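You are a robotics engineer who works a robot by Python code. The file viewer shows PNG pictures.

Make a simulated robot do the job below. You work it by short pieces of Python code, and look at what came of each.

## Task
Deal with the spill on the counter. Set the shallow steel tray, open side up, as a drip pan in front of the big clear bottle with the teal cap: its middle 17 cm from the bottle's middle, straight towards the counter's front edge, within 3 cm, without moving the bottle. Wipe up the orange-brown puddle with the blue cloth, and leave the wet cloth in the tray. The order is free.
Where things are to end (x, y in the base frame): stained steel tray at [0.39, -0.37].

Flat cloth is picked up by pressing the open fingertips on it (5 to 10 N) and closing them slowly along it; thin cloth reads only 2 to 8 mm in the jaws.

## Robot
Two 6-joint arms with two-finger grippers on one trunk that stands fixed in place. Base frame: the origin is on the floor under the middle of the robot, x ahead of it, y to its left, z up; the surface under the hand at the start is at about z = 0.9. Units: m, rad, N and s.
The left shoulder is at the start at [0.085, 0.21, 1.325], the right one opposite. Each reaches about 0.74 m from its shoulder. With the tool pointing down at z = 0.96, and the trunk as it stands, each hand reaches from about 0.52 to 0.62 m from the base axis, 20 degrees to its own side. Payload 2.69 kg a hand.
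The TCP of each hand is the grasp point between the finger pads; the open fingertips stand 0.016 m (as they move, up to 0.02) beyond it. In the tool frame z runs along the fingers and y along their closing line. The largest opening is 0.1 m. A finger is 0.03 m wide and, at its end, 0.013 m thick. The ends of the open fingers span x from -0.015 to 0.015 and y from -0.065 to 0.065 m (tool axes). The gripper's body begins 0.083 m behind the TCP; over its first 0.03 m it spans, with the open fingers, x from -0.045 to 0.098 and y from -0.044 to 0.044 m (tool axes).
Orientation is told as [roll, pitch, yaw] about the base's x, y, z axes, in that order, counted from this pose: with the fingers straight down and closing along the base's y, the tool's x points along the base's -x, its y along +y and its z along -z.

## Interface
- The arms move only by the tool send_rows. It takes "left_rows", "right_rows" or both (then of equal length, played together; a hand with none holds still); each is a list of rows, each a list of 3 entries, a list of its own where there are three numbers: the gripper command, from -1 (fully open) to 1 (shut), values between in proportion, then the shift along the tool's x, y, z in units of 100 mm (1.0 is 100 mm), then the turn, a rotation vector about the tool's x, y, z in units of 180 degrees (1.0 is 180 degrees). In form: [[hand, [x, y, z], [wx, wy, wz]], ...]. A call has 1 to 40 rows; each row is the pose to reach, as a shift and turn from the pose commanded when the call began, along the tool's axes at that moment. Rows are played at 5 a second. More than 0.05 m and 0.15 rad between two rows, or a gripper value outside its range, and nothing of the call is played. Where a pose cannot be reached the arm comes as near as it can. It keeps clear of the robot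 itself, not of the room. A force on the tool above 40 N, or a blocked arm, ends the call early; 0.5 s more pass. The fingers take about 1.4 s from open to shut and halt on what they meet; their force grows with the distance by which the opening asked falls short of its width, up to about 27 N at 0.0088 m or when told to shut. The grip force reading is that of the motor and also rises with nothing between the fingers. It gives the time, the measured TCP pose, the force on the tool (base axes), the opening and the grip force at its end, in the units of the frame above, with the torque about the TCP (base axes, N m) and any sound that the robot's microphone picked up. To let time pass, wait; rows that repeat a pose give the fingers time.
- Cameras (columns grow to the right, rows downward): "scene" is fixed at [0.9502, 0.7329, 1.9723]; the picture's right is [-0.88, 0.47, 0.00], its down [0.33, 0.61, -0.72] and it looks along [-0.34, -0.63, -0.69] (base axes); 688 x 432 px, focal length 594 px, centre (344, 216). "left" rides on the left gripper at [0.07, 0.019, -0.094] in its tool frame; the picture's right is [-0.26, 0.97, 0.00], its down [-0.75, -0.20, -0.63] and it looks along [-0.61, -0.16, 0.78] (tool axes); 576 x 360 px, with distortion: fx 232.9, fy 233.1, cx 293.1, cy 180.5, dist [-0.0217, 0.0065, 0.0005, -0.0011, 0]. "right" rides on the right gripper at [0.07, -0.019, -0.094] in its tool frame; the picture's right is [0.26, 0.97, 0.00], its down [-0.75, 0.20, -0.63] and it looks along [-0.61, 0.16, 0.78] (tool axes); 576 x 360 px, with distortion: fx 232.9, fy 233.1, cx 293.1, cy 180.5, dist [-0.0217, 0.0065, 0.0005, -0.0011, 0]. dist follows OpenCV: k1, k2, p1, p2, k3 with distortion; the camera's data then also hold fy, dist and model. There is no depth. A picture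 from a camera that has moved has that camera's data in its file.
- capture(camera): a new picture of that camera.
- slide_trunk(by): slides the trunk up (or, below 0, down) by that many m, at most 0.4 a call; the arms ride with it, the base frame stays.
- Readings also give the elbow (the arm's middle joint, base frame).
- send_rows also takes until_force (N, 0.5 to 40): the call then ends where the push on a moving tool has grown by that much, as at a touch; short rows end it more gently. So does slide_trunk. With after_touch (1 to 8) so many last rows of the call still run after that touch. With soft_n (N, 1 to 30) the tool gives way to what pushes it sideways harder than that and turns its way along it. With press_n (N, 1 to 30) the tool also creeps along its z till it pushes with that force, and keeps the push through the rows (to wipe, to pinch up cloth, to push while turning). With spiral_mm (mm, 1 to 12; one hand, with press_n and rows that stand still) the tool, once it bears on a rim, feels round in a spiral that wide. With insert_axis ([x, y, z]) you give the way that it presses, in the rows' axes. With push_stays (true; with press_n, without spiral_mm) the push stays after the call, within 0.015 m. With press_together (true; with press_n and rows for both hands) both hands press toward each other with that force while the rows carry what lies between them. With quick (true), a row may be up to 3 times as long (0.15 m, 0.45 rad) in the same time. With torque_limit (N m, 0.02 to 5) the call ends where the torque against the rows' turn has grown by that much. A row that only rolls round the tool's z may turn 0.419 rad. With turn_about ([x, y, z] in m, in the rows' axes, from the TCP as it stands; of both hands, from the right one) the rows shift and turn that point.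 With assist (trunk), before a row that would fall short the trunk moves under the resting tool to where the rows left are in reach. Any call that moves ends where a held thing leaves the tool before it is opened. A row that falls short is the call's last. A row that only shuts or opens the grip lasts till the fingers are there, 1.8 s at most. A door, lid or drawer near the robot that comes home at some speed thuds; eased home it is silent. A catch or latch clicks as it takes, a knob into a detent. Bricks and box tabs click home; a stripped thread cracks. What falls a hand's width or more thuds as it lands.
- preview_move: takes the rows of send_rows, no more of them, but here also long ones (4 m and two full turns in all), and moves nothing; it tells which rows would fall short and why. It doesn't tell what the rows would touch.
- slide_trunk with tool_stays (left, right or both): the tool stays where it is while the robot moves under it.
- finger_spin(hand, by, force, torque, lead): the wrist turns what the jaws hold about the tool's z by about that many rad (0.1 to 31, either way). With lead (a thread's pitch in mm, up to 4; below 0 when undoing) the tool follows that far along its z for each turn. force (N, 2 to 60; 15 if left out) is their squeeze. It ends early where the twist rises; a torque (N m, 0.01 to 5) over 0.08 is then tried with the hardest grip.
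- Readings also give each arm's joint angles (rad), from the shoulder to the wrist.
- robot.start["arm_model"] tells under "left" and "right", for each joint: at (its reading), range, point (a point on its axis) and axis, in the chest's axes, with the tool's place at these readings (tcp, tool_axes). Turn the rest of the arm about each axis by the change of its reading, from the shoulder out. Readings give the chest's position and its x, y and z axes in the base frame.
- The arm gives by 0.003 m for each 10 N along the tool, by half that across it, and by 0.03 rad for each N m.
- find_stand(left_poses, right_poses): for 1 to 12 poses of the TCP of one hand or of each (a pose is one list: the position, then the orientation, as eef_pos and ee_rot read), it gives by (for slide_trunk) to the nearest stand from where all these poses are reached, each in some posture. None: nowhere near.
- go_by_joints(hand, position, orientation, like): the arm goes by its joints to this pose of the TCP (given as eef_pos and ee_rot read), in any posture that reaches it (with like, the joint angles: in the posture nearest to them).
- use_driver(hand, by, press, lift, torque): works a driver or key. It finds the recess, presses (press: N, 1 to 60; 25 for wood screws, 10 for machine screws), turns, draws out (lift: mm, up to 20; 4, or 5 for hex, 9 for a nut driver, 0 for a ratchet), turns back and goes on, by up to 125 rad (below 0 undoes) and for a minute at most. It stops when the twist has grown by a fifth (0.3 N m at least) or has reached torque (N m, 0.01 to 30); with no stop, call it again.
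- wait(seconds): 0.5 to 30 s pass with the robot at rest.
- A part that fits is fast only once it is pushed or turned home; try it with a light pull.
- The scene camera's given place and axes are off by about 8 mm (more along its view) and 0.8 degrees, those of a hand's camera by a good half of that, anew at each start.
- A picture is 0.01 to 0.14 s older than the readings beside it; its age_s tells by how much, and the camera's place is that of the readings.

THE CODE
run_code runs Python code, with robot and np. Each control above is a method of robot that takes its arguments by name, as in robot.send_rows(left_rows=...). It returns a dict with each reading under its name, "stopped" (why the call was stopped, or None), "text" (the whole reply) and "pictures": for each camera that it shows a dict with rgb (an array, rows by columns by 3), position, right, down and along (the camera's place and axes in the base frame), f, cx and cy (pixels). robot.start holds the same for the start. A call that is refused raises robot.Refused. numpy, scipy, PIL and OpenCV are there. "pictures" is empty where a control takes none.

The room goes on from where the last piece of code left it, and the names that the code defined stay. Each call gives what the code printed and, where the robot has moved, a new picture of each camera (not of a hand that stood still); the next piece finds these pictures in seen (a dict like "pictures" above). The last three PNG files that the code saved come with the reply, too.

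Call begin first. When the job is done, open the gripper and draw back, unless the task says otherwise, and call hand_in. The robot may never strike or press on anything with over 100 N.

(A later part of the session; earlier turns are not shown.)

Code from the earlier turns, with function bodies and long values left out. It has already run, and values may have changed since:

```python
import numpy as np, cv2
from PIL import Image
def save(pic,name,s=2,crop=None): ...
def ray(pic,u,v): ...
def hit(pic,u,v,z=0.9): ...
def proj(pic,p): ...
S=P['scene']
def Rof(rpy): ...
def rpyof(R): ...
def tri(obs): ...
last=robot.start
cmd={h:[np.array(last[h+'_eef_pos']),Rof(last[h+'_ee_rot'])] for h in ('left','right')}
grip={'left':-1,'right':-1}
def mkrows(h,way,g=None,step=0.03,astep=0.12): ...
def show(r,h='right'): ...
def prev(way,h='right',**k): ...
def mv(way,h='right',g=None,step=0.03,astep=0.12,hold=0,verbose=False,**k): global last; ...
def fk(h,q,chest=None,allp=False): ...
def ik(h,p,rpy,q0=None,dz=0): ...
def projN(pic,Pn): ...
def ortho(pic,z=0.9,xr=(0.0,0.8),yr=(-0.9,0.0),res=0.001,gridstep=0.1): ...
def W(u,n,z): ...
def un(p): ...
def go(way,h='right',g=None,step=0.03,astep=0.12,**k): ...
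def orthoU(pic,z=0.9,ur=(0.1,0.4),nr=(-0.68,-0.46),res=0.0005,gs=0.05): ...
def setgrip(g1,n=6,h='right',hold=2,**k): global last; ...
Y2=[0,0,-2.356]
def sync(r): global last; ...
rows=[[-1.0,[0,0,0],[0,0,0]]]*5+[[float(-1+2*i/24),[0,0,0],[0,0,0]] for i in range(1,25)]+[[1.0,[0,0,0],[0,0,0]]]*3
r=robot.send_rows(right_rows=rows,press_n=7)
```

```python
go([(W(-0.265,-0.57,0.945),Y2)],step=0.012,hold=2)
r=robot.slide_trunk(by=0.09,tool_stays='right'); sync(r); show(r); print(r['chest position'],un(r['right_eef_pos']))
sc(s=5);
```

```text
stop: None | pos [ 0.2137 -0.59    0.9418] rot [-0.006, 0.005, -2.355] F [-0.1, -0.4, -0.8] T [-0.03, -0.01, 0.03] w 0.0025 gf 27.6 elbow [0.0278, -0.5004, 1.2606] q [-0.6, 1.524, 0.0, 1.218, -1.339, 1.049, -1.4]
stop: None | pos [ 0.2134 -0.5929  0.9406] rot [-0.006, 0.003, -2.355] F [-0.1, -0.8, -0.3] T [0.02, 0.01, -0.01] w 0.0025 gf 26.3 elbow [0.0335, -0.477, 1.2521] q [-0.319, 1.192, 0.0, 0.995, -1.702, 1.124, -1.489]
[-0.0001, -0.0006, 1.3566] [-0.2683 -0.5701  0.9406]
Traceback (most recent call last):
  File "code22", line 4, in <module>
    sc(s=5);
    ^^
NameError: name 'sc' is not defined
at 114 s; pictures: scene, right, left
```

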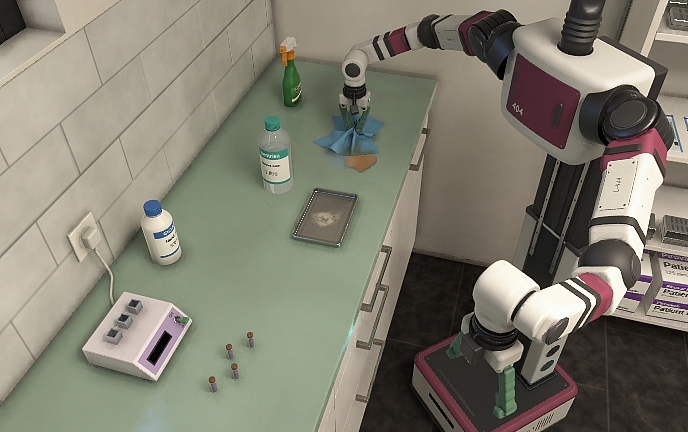

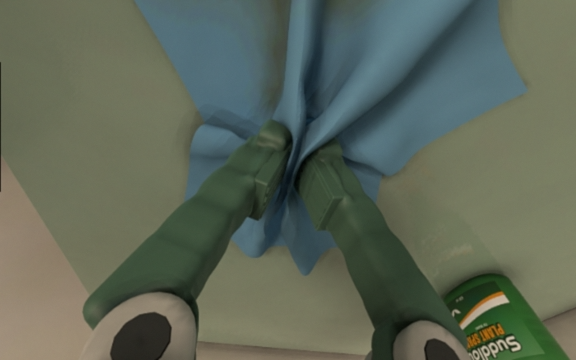

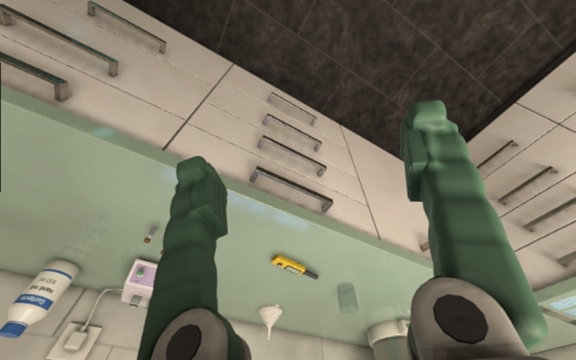

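```python
def sc(name='a.png',s=5,crop=(260,100,420,260)):
    p=robot.capture(camera='scene')['pictures']['scene']; save(p,name,s,crop); return p
go([(W(-0.22,-0.53,0.95),Y2),(W(-0.155,-0.515,0.945),Y2)],step=0.01,hold=1)
r=go([(W(-0.155,-0.515,0.905),Y2)],step=0.002,until_force=3)
sc();
```

```text
stop: None | pos [ 0.2546 -0.4718  0.9487] rot [-0.004, 0.003, -2.355] F [-0.3, 0.2, 0.5] T [-0.01, 0.05, 0.0] w 0.0033 gf 28.9 elbow [0.0343, -0.4711, 1.2348] q [-0.307, 1.129, 0.0, 1.515, -1.977, 1.257, -0.934]
stop: stopped in row 16 (right hand): the force on the tool changed by as much as was asked; the commanded pose now lies on the row's line, as far along as the tool got | pos [ 0.2545 -0.4704  0.9197] rot [-0.006, 0.005, -2.355] F [1.1, -0.7, 1.8] T [-0.03, -0.03, -0.03] w 0.0019 gf 22.7 elbow [0.0334, -0.4584, 1.2134] q [-0.272, 1.037, 0.0, 1.436, -2.053, 1.248, -0.995]
at 125 s; pictures: scene, right, a.png
```

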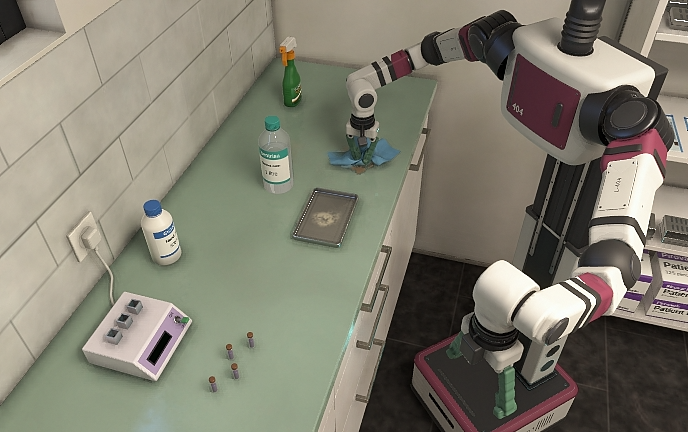

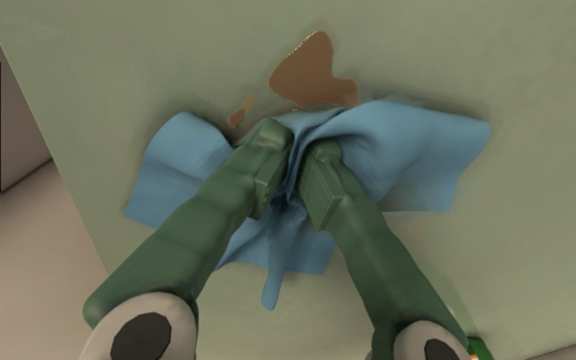

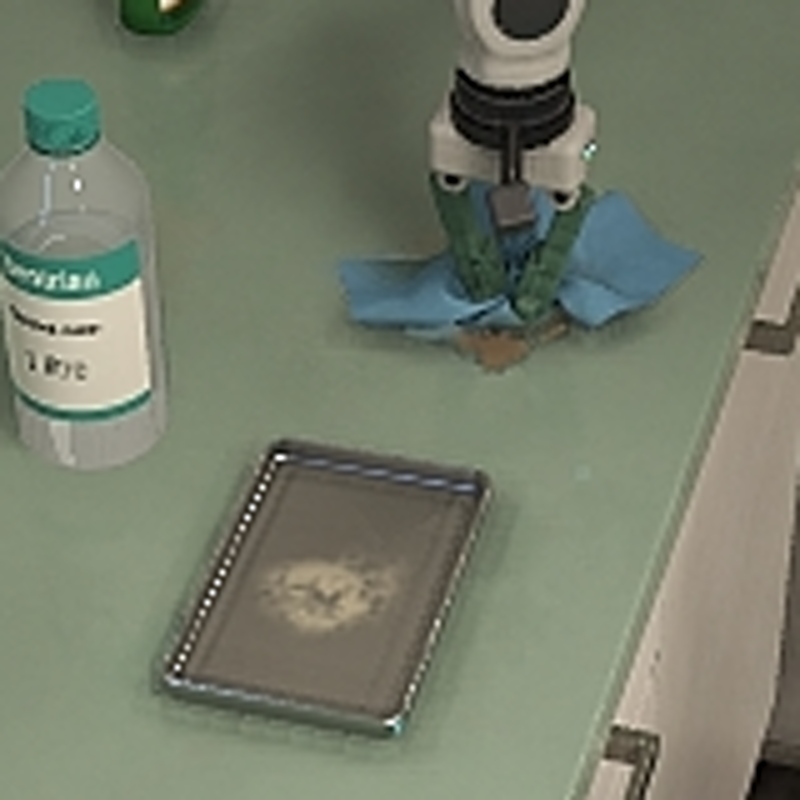

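```python
z=cmd['right'][0][2]
r=go([(W(-0.08,-0.505,z),Y2),(W(-0.085,-0.475,z),Y2),(W(-0.19,-0.475,z),Y2)],step=0.006,press_n=4,hold=1)
sc();
```

```text
stop: None | pos [ 0.2028 -0.47    0.919 ] rot [0.006, -0.003, -2.357] F [1.6, 1.4, 4.4] T [-0.01, -0.04, 0.03] w 0.0029 gf 27.0 elbow [-0.0057, -0.4682, 1.2378] q [-0.478, 1.105, 0.0, 1.55, -1.995, 1.103, -0.958]
at 136 s; pictures: scene, right, a.png
```

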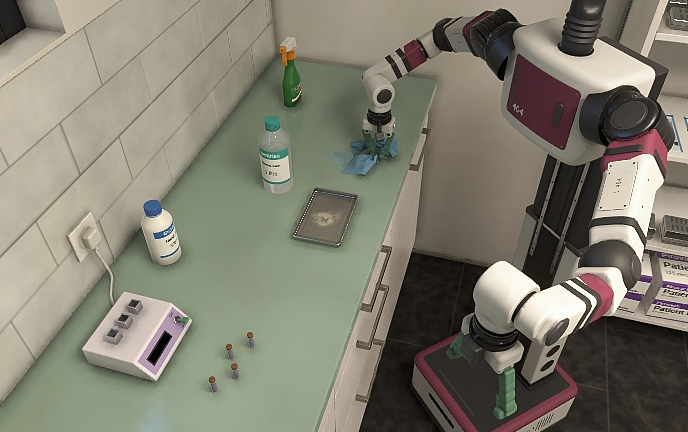

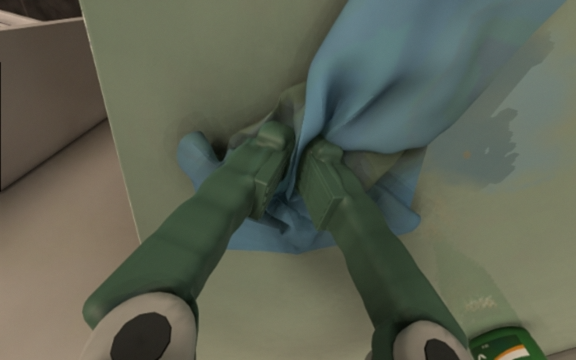

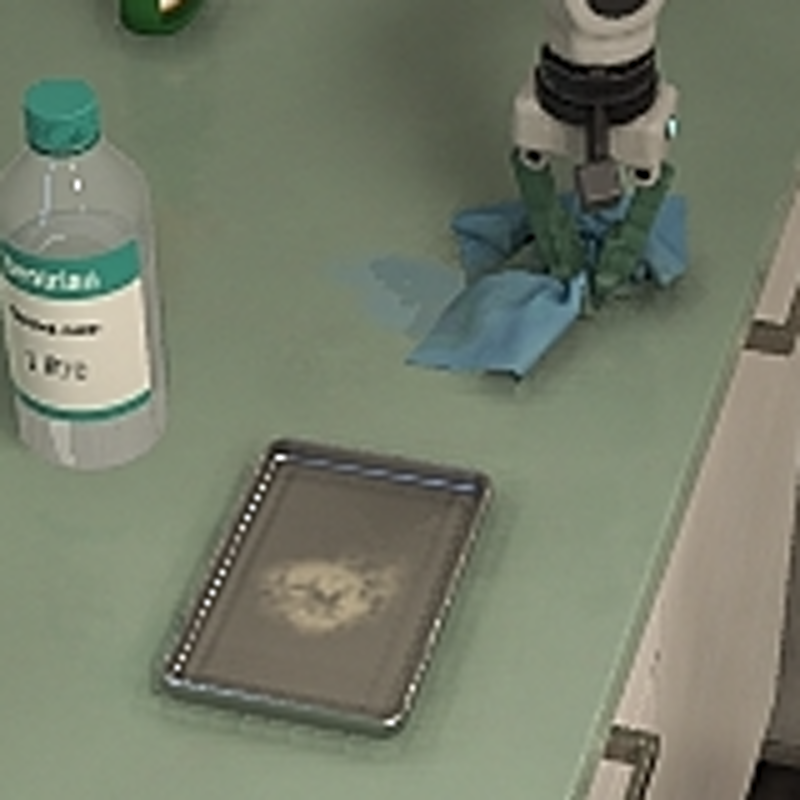

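```python
print(hit(seen['right'],500,170),un(hit(seen['right'],500,170)),un(hit(seen['right'],530,50)),un(hit(seen['right'],495,158)))
z=cmd['right'][0][2]
r=go([(W(-0.205,-0.53,z),Y2),(W(-0.09,-0.535,z),Y2),(W(-0.095,-0.565,z),Y2)],step=0.006,press_n=4)
z=cmd['right'][0][2]
r=go([(W(-0.215,-0.565,z),Y2),(W(-0.25,-0.55,z),Y2)],step=0.006,press_n=4,hold=1)
sc();
```

```text
[ 0.30763093 -0.54333345  0.9       ] [-0.1667 -0.6017  0.9   ] [-0.1093 -0.5618  0.9   ] [-0.1602 -0.5916  0.9   ]
stop: None | pos [ 0.3301 -0.4662  0.92  ] rot [0.0, -0.003, -2.356] F [-1.1, 0.9, 4.6] T [0.02, 0.06, 0.01] w 0.0029 gf 27.4 elbow [0.1041, -0.4404, 1.1817] q [0.017, 0.92, 0.0, 1.234, -2.201, 1.388, -1.049]
stop: None | pos [ 0.2151 -0.5673  0.9188] rot [0.005, -0.002, -2.357] F [1.6, 1.0, 4.4] T [0.03, -0.06, 0.01] w 0.0029 gf 26.6 elbow [0.0258, -0.4735, 1.2353] q [-0.326, 1.131, 0.0, 1.065, -1.794, 1.093, -1.403]
at 150 s; pictures: scene, right, a.png
```

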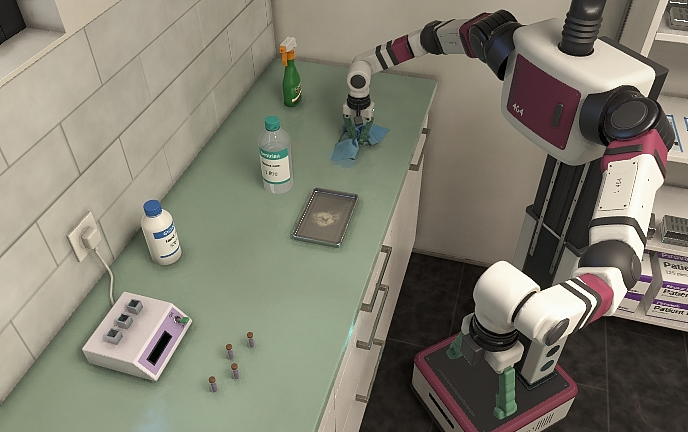

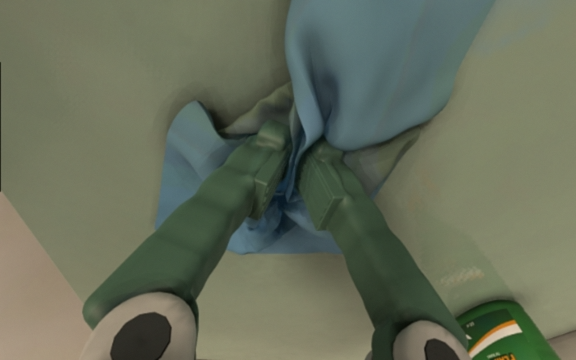

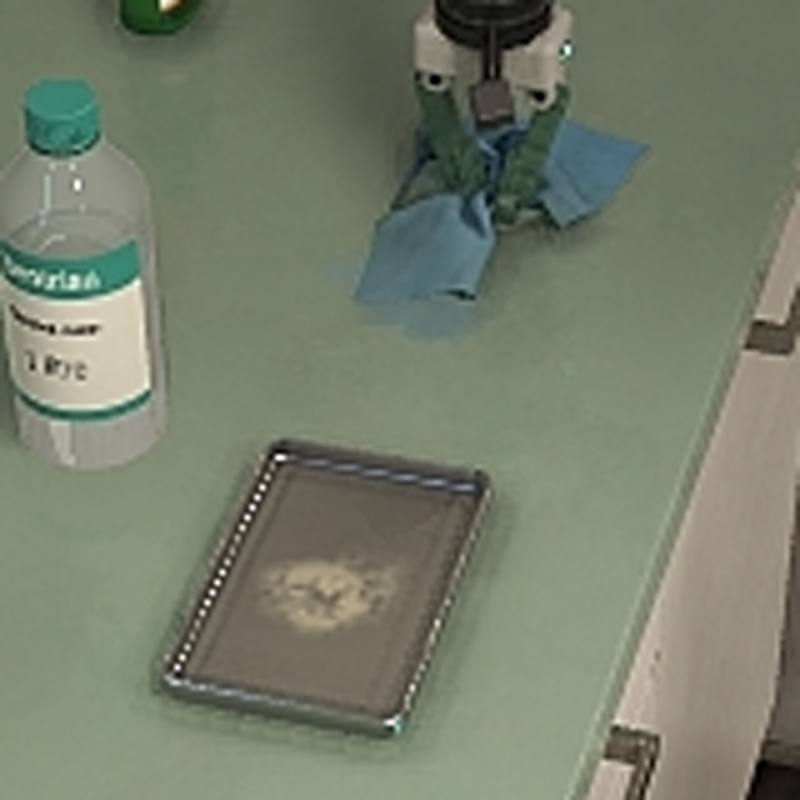

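```python
go([(W(-0.27,-0.58,0.99),Y2),(W(-0.29,-0.61,1.10),Y2)],step=0.012,hold=3)
p=sc()
a=p['rgb'][120:200,310:410];b=S['rgb'][120:200,310:410]
im=np.hstack([a,b]).astype(float); im=np.clip((im-im.mean((0,1)))*3+128,0,255).astype('u1')
Image.fromarray(cv2.resize(im,None,fx=7,fy=7,interpolation=cv2.INTER_CUBIC)).save('b.png')
sc('a.png',5,(270,30,430,200));
```

```text
stop: None | pos [ 0.2234 -0.6375  1.0996] rot [0.0, 0.006, -2.358] F [0.5, -0.2, 0.5] T [-0.02, 0.02, -0.05] w 0.002 gf 25.6 elbow [0.049, -0.4998, 1.3875] q [-0.641, 1.684, 0.0, 1.012, -1.077, 1.155, -1.609]
at 155 s; pictures: scene, right, b.png, a.png
```

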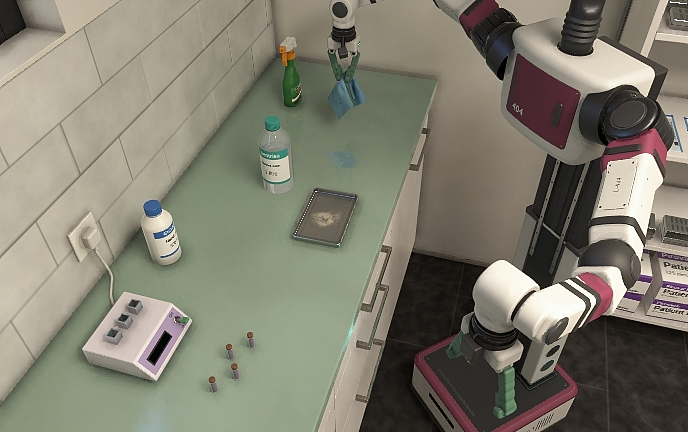

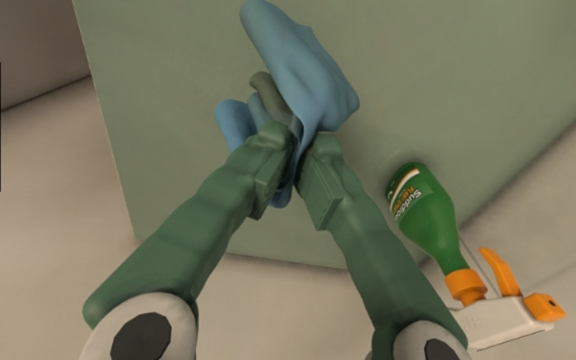

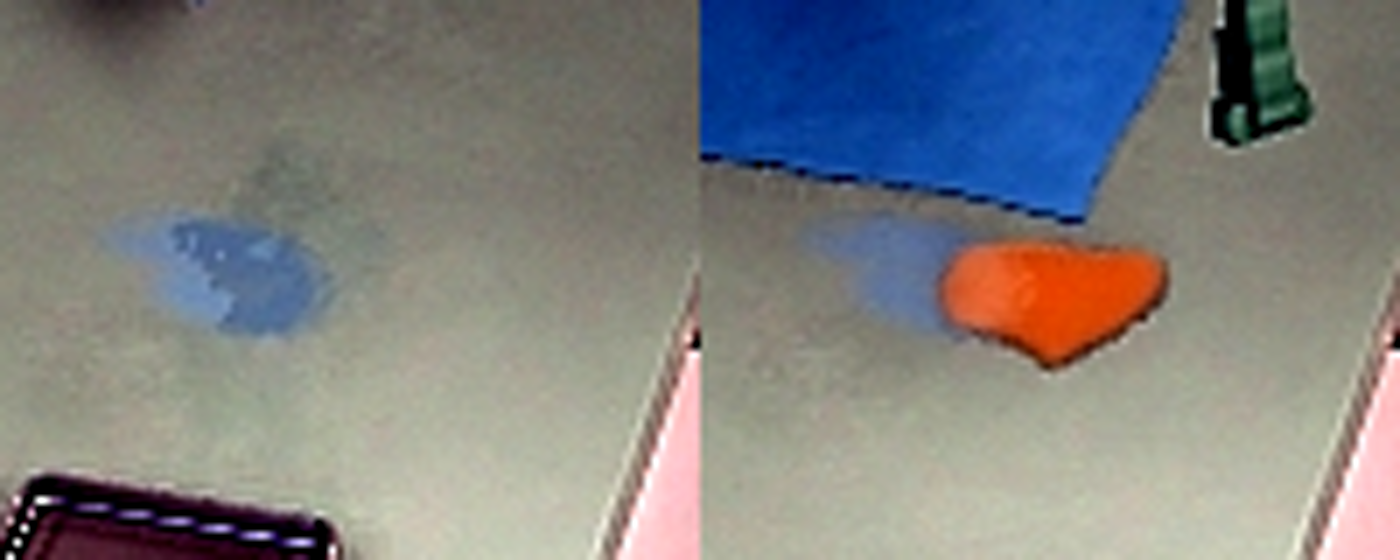

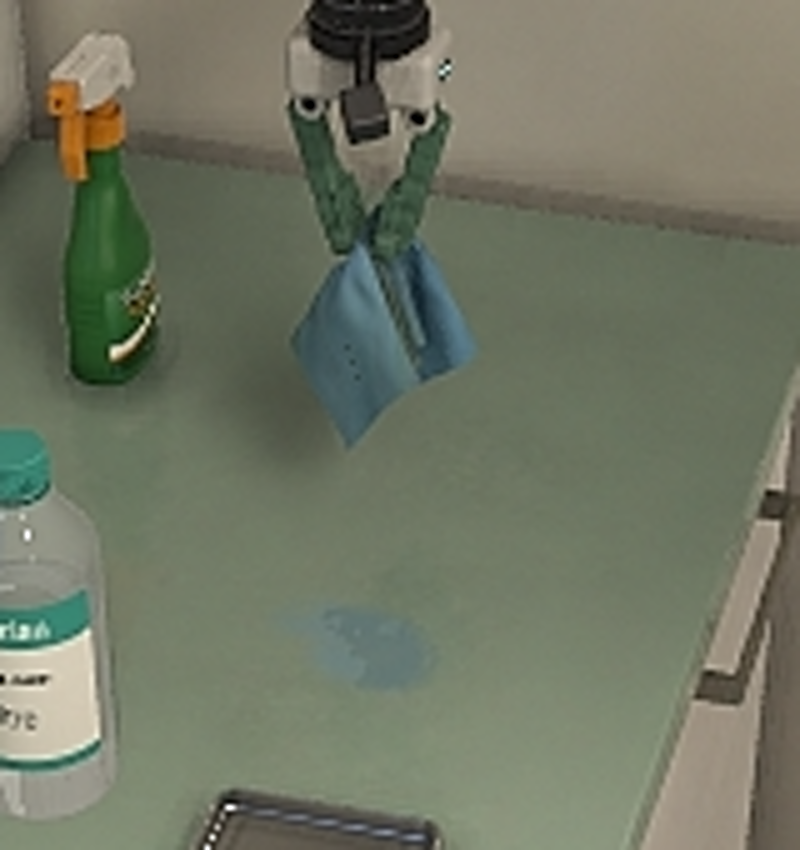

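```python
go([(W(-0.29,-0.61,1.10),[0,0,-1.5])],hold=3)
A1=robot.capture(camera='right')['pictures']['right']
save(A1,'a.png',2)
Image.fromarray(orthoU(A1,0.9,ur=(-0.35,0.05),nr=(-0.7,-0.37))).save('b.png')
```

```text
stop: None | pos [ 0.224  -0.6395  1.0967] rot [-0.001, 0.001, -1.498] F [-0.7, 0.2, 0.3] T [-0.01, 0.01, -0.04] w 0.0026 gf 26.5 elbow [0.0504, -0.4975, 1.3816] q [-0.599, 1.665, 0.0, 1.002, -1.124, 1.178, -2.457]
at 161 s; pictures: scene, right, a.png, b.png
```

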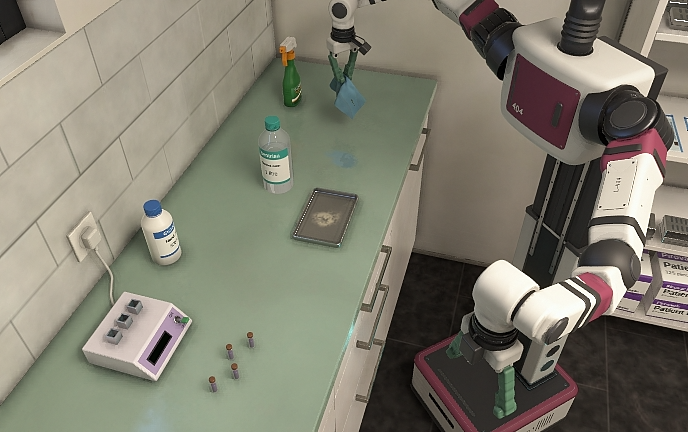

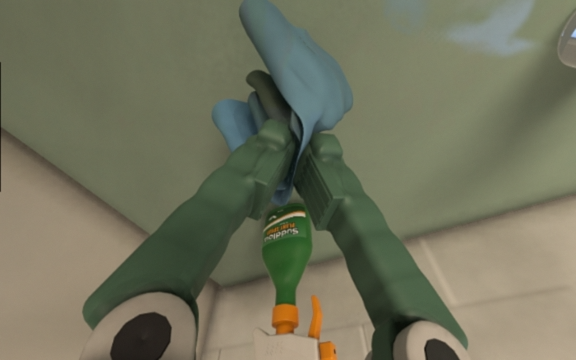

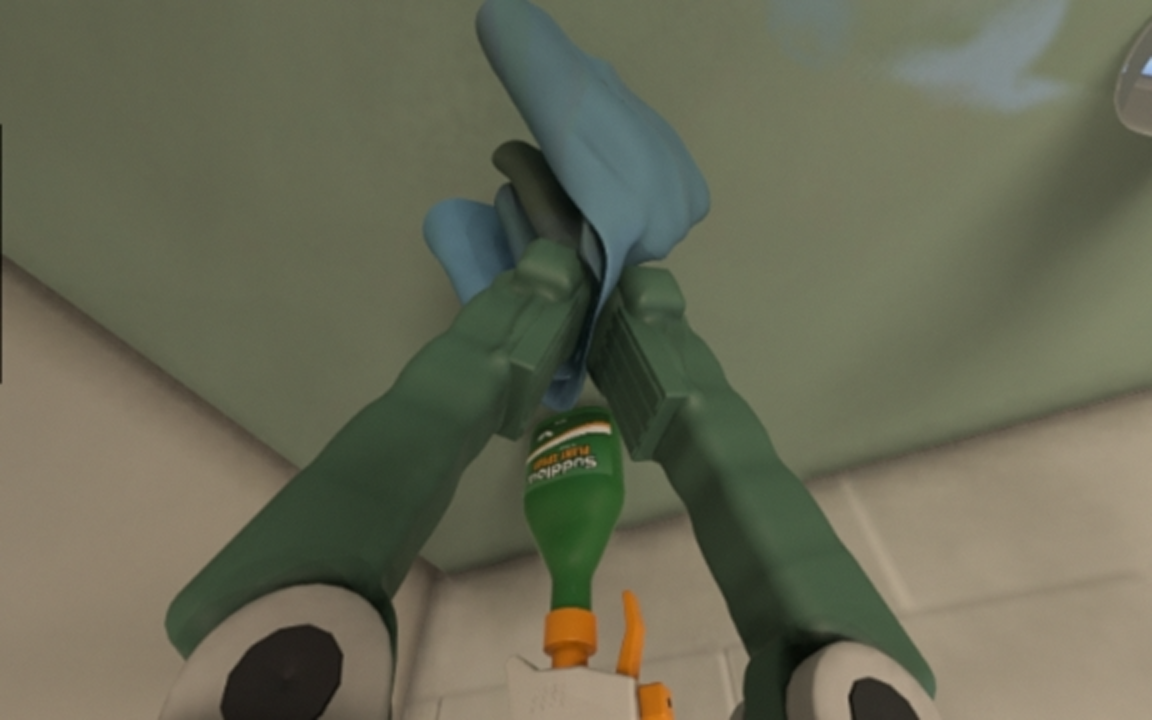

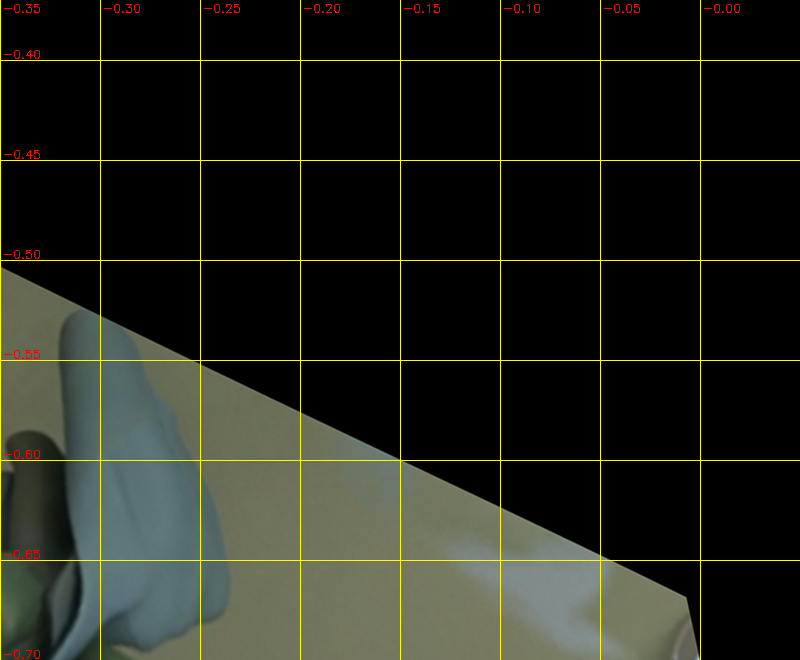

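```python
r=robot.slide_trunk(by=0.02); sync(r); print(r['chest position'])
way=[(W(-0.22,-0.62,1.11),[0,0,-1.5]),(W(-0.13,-0.56,1.10),[0,0,-1.4]),(W(-0.07,-0.50,1.10),[0,0,-1.3])]
prev(way,step=0.015)
p=sc('a.png',8,(310,125,400,195))
```

```text
[0.0001, -0.0002, 1.3754]
19 every row is in reach
at 166 s; pictures: scene, right, left, a.png
```

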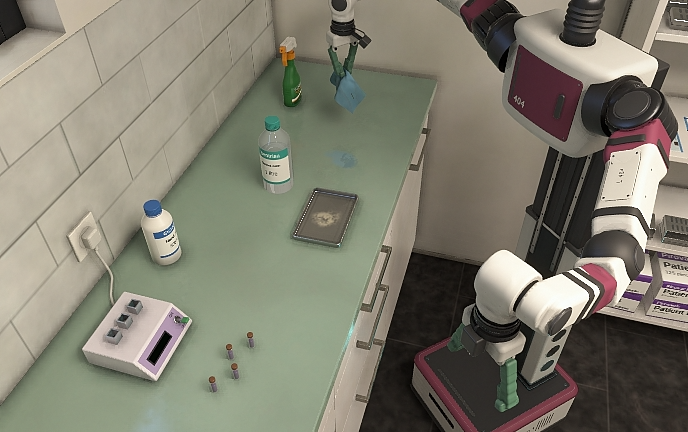

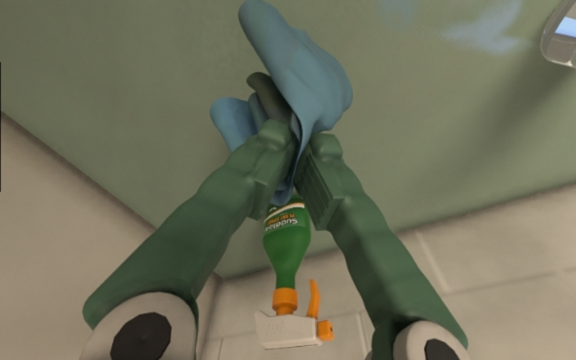

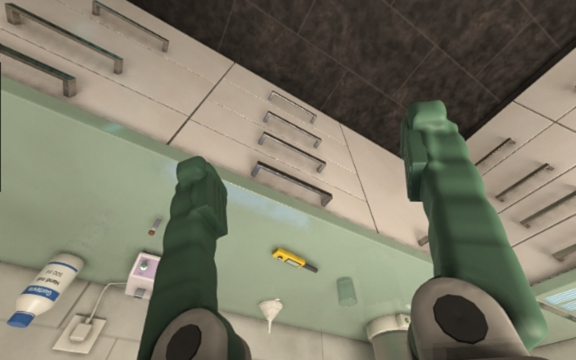

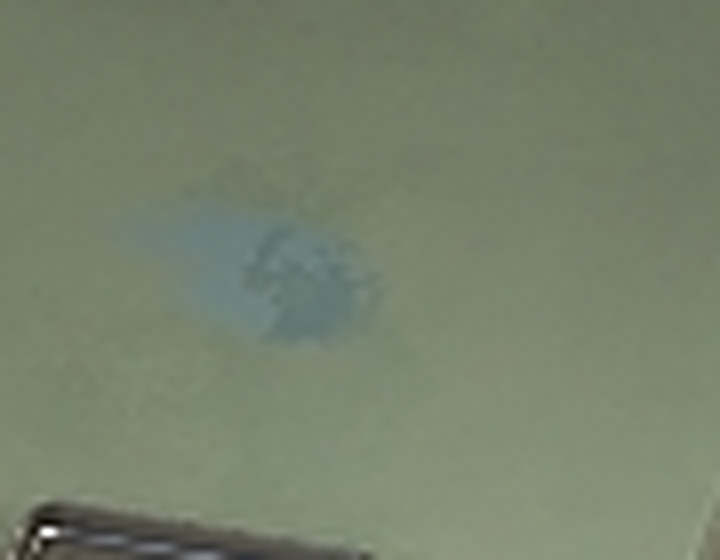

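```python
go(way,step=0.015,hold=3)
A2=robot.capture(camera='right')['pictures']['right']
save(A2,'a.png',2)
Image.fromarray(orthoU(A2,0.9,ur=(-0.35,0.05),nr=(-0.7,-0.37))).save('b.png')
sc('c.png');
```

```text
stop: None | pos [ 0.3035 -0.4018  1.1009] rot [0.001, 0.004, -1.307] F [-0.1, -0.5, -0.4] T [0.02, -0.04, 0.02] w 0.0023 gf 26.8 elbow [0.0852, -0.4937, 1.3147] q [-0.08, 1.363, 0.0, 1.866, -1.787, 1.557, -1.571]
at 176 s; pictures: scene, right, a.png, b.png, c.png
```

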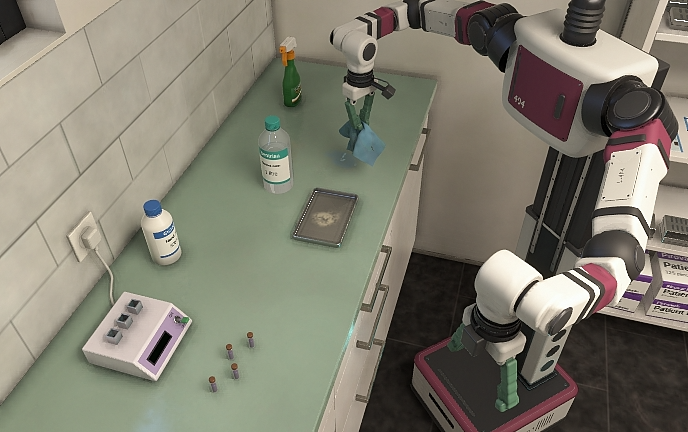

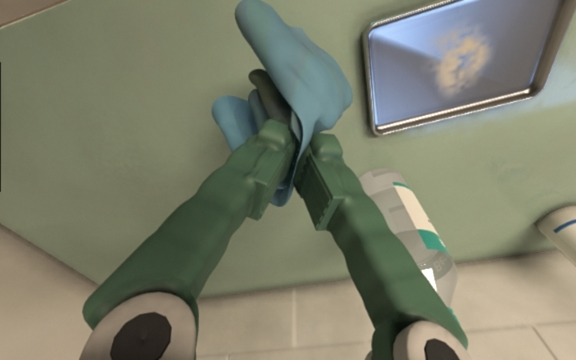

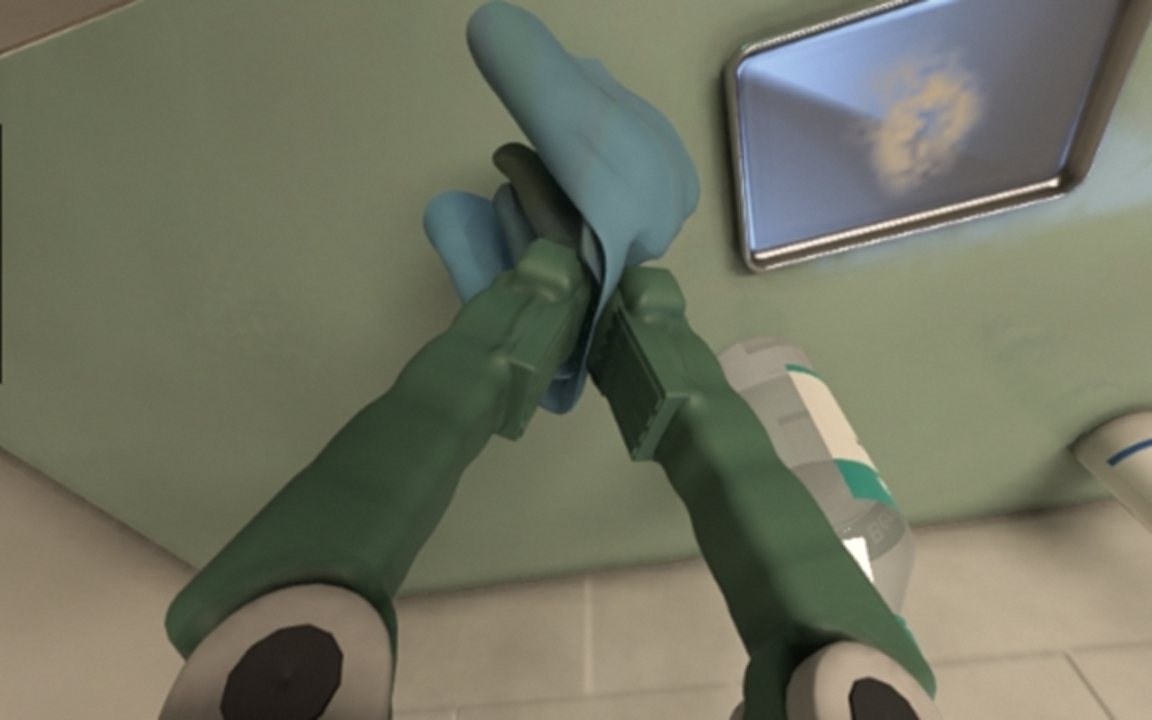

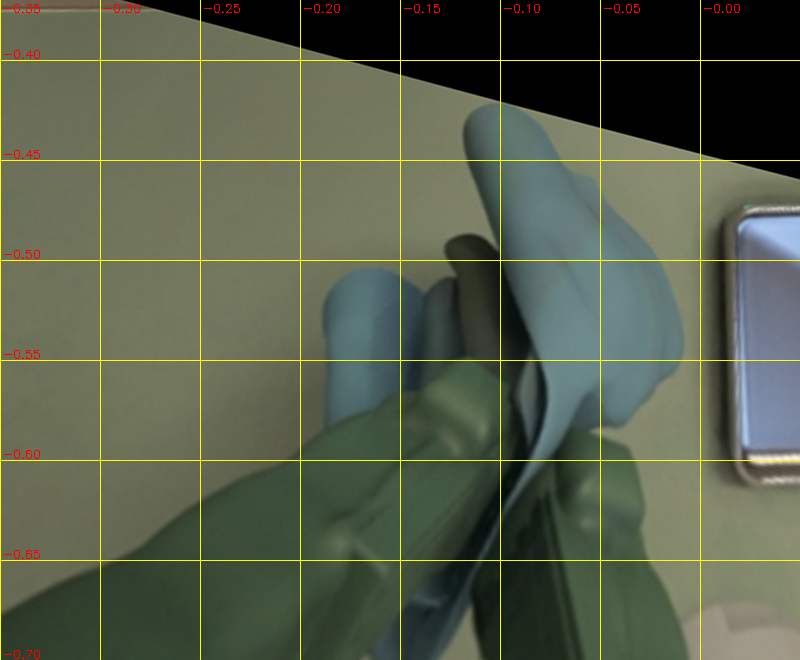

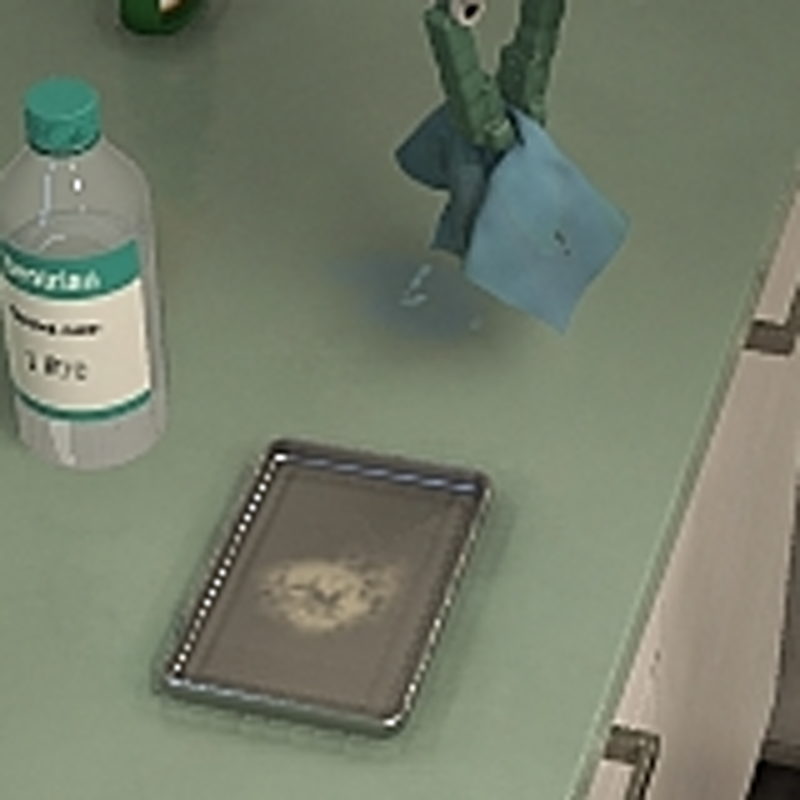

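```python
go([(W(0.0,-0.51,1.10),[0,0,-0.9])],step=0.015,hold=3)
A3=robot.capture(camera='right')['pictures']['right']
save(A3,'a.png',2)
o=orthoU(A3,0.9,ur=(-0.35,0.05),nr=(-0.7,-0.37),gs=0).astype(float)
o2=np.clip((o-np.median(o[200:400,250:450],(0,1)))*4+128,0,255).astype('u1')
Image.fromarray(np.hstack([orthoU(A3,0.9,ur=(-0.35,0.05),nr=(-0.7,-0.37)),o2])).save('b.png')
sc('c.png');
```

```text
stop: None | pos [ 0.3602 -0.3611  1.101 ] rot [0.003, 0.004, -0.897] F [-0.6, -0.4, -0.2] T [-0.01, 0.01, 0.0] w 0.0023 gf 25.8 elbow [0.1506, -0.4544, 1.2391] q [0.237, 1.028, 0.0, 1.796, -2.042, 1.908, -1.967]
at 183 s; pictures: scene, right, a.png, b.png, c.png
```

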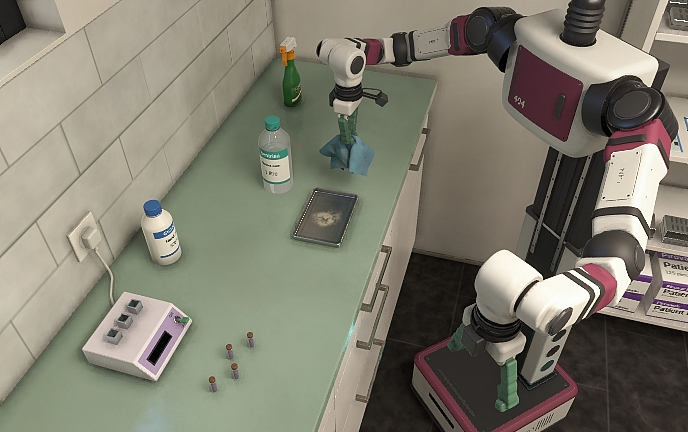

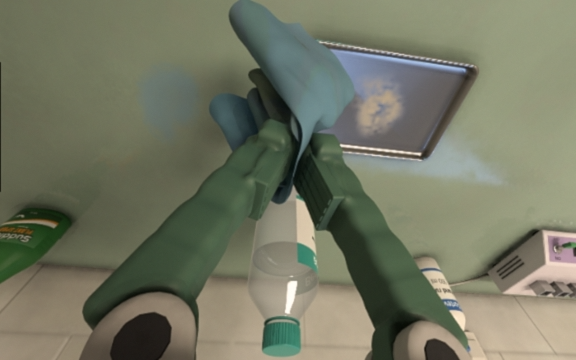

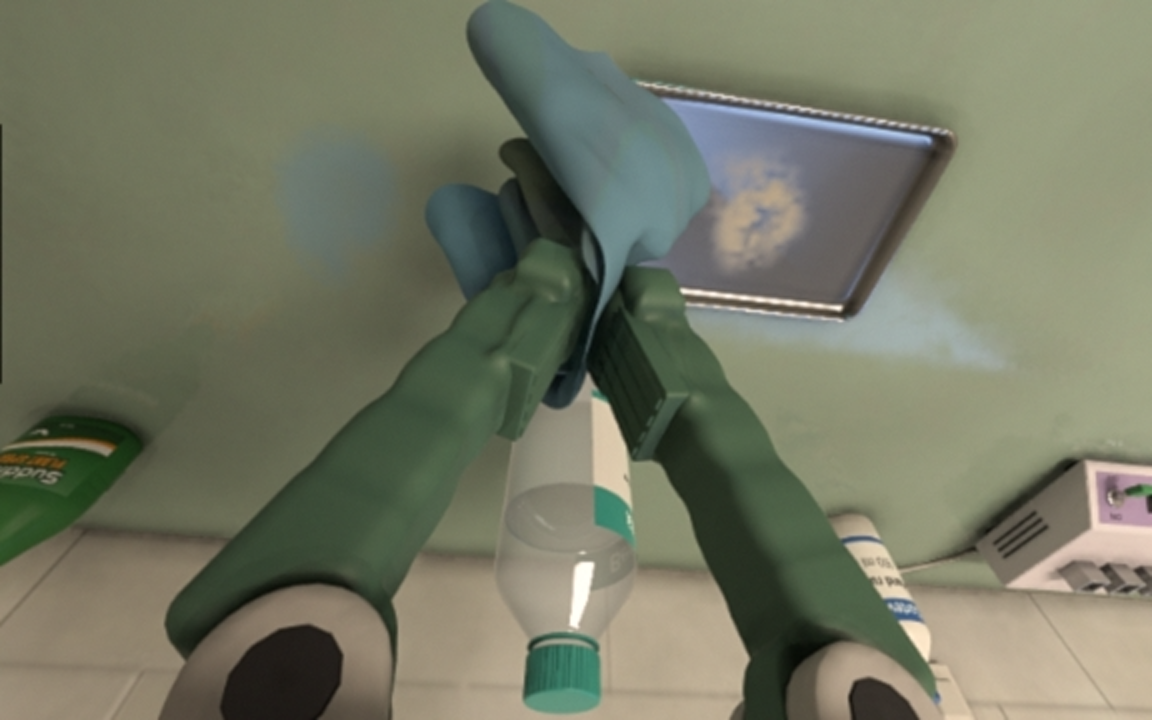

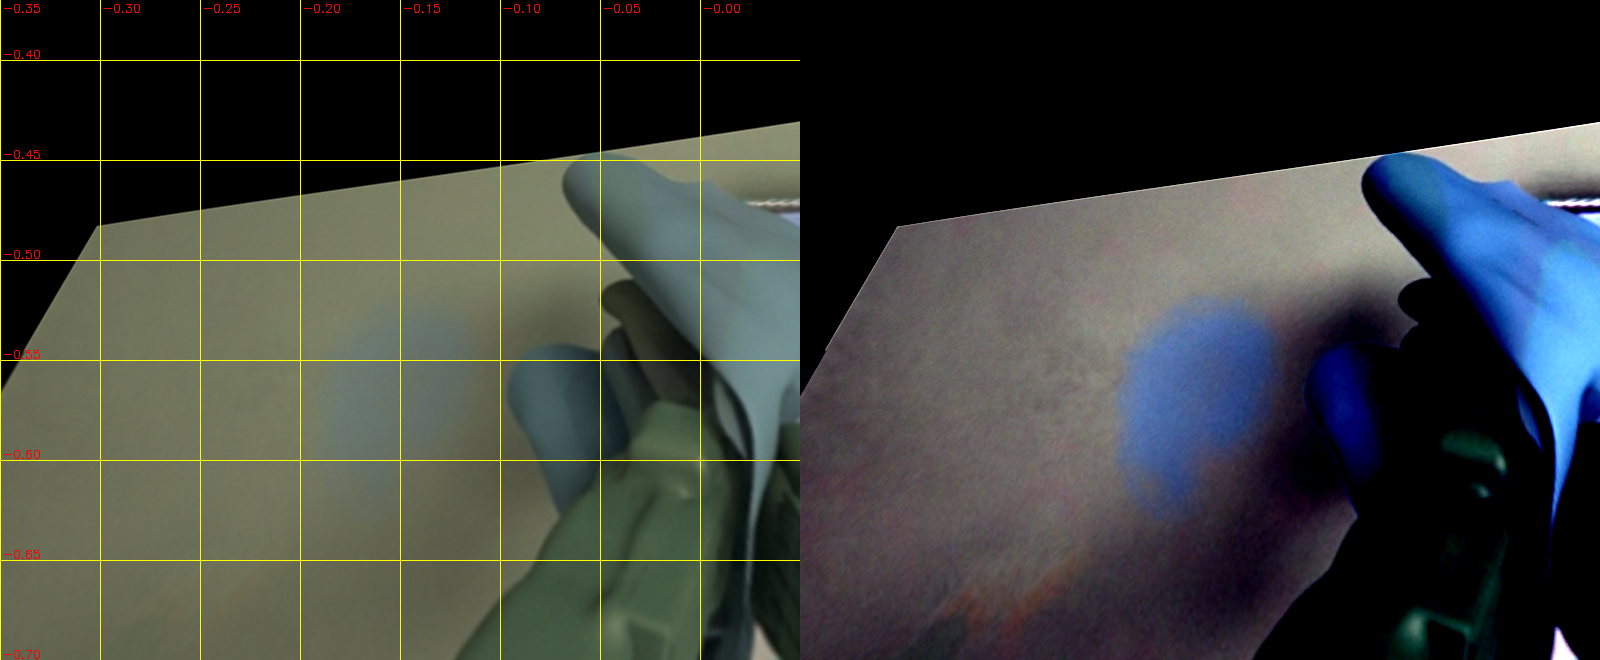

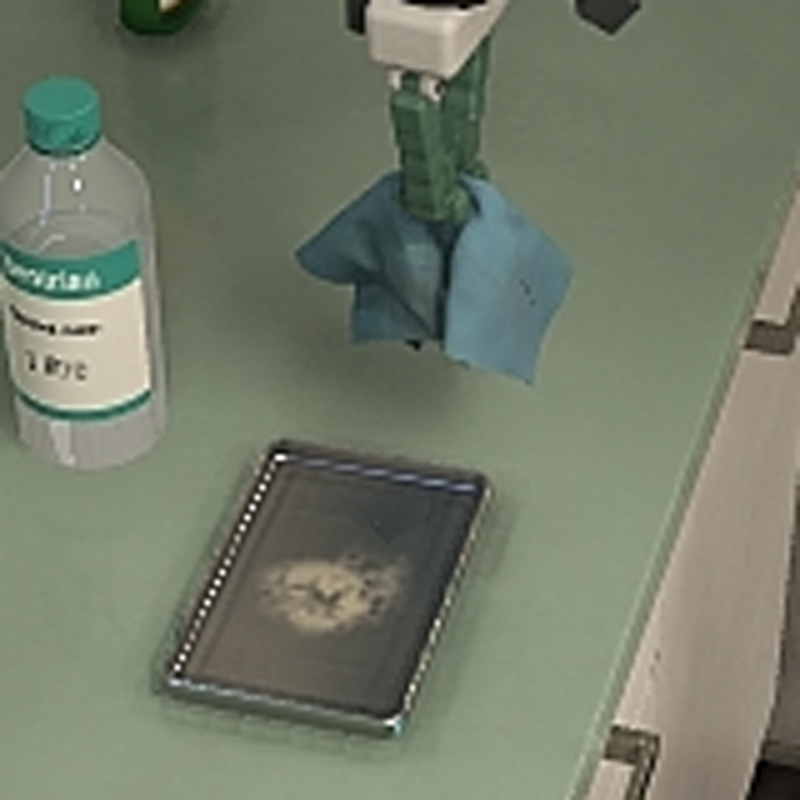

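```python
go([(W(0.01,-0.52,1.10),Y2)],step=0.015,astep=0.08,hold=2)
way=[(W(0.06,-0.535,1.09),Y2),(W(0.108,-0.535,1.07),Y2)]
prev(way,step=0.01)
B1=robot.capture(camera='right')['pictures']['right']
S1=sc('a.png')
```

```text
stop: None | pos [ 0.3748 -0.3609  1.1004] rot [-0.002, 0.0, -2.354] F [-1.0, -0.1, -0.1] T [0.04, 0.01, -0.01] w 0.0039 gf 29.9 elbow [0.1625, -0.4447, 1.2367] q [0.286, 0.988, 0.0, 1.744, -2.091, 1.932, -0.545]
12 every row is in reach
at 192 s; pictures: scene, right, a.png
```

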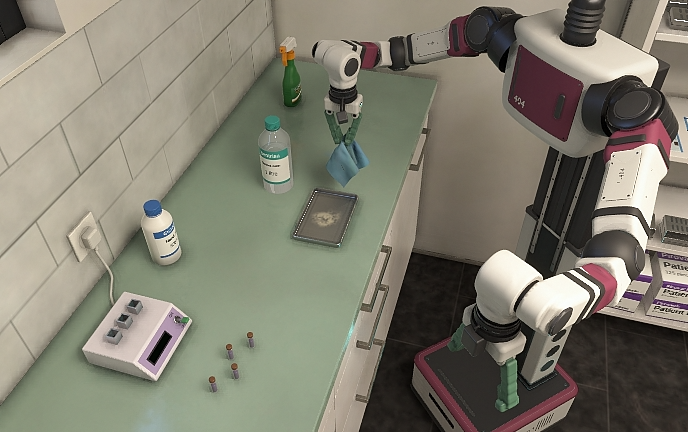

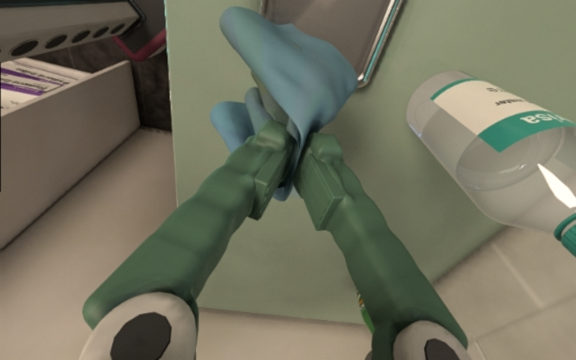

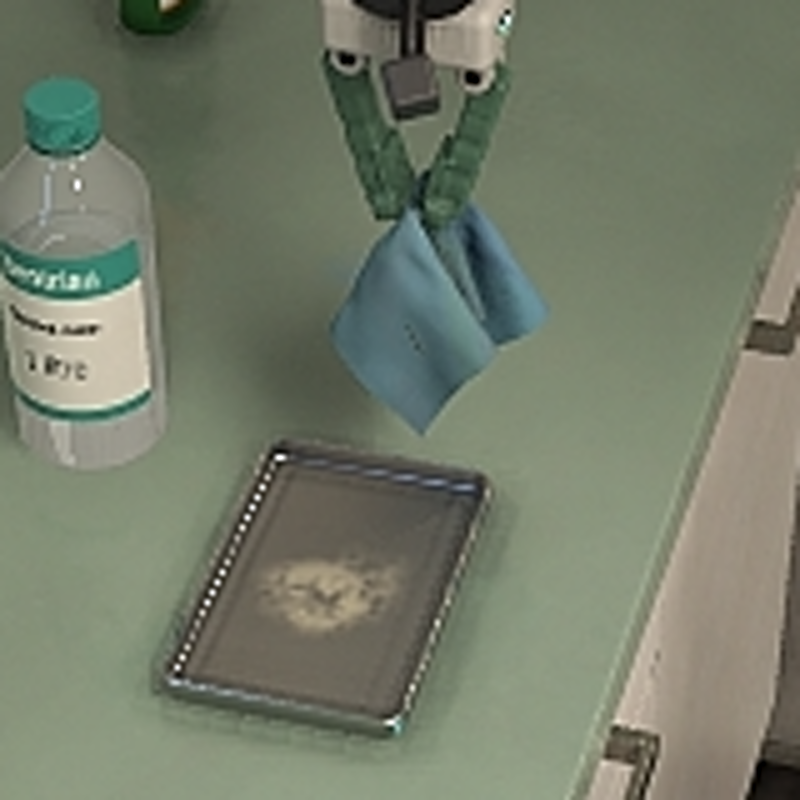

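```python
go([(W(0.06,-0.54,1.09),Y2),(W(0.108,-0.545,1.07),Y2)],step=0.01,hold=3)
S2=sc('a.png',6,(270,130,390,260))
go([(W(0.108,-0.545,1.02),Y2)],step=0.006,hold=2)
S3=sc('b.png',6,(270,130,390,260))
```

```text
stop: None | pos [ 0.462  -0.3083  1.0704] rot [-0.002, 0.0, -2.352] F [0.2, -0.2, 0.0] T [0.01, 0.0, 0.03] w 0.0034 gf 29.4 elbow [0.241, -0.3684, 1.1948] q [0.539, 0.648, 0.0, 1.452, -2.482, 1.99, -0.695]
stop: None | pos [ 0.4614 -0.308   1.0205] rot [-0.002, 0.0, -2.352] F [-0.9, 0.1, -0.7] T [-0.03, -0.03, 0.01] w 0.0032 gf 28.4 elbow [0.2342, -0.3573, 1.1814] q [0.48, 0.586, 0.0, 1.365, -2.56, 1.859, -0.759]
at 202 s; pictures: scene, right, a.png, b.png
```

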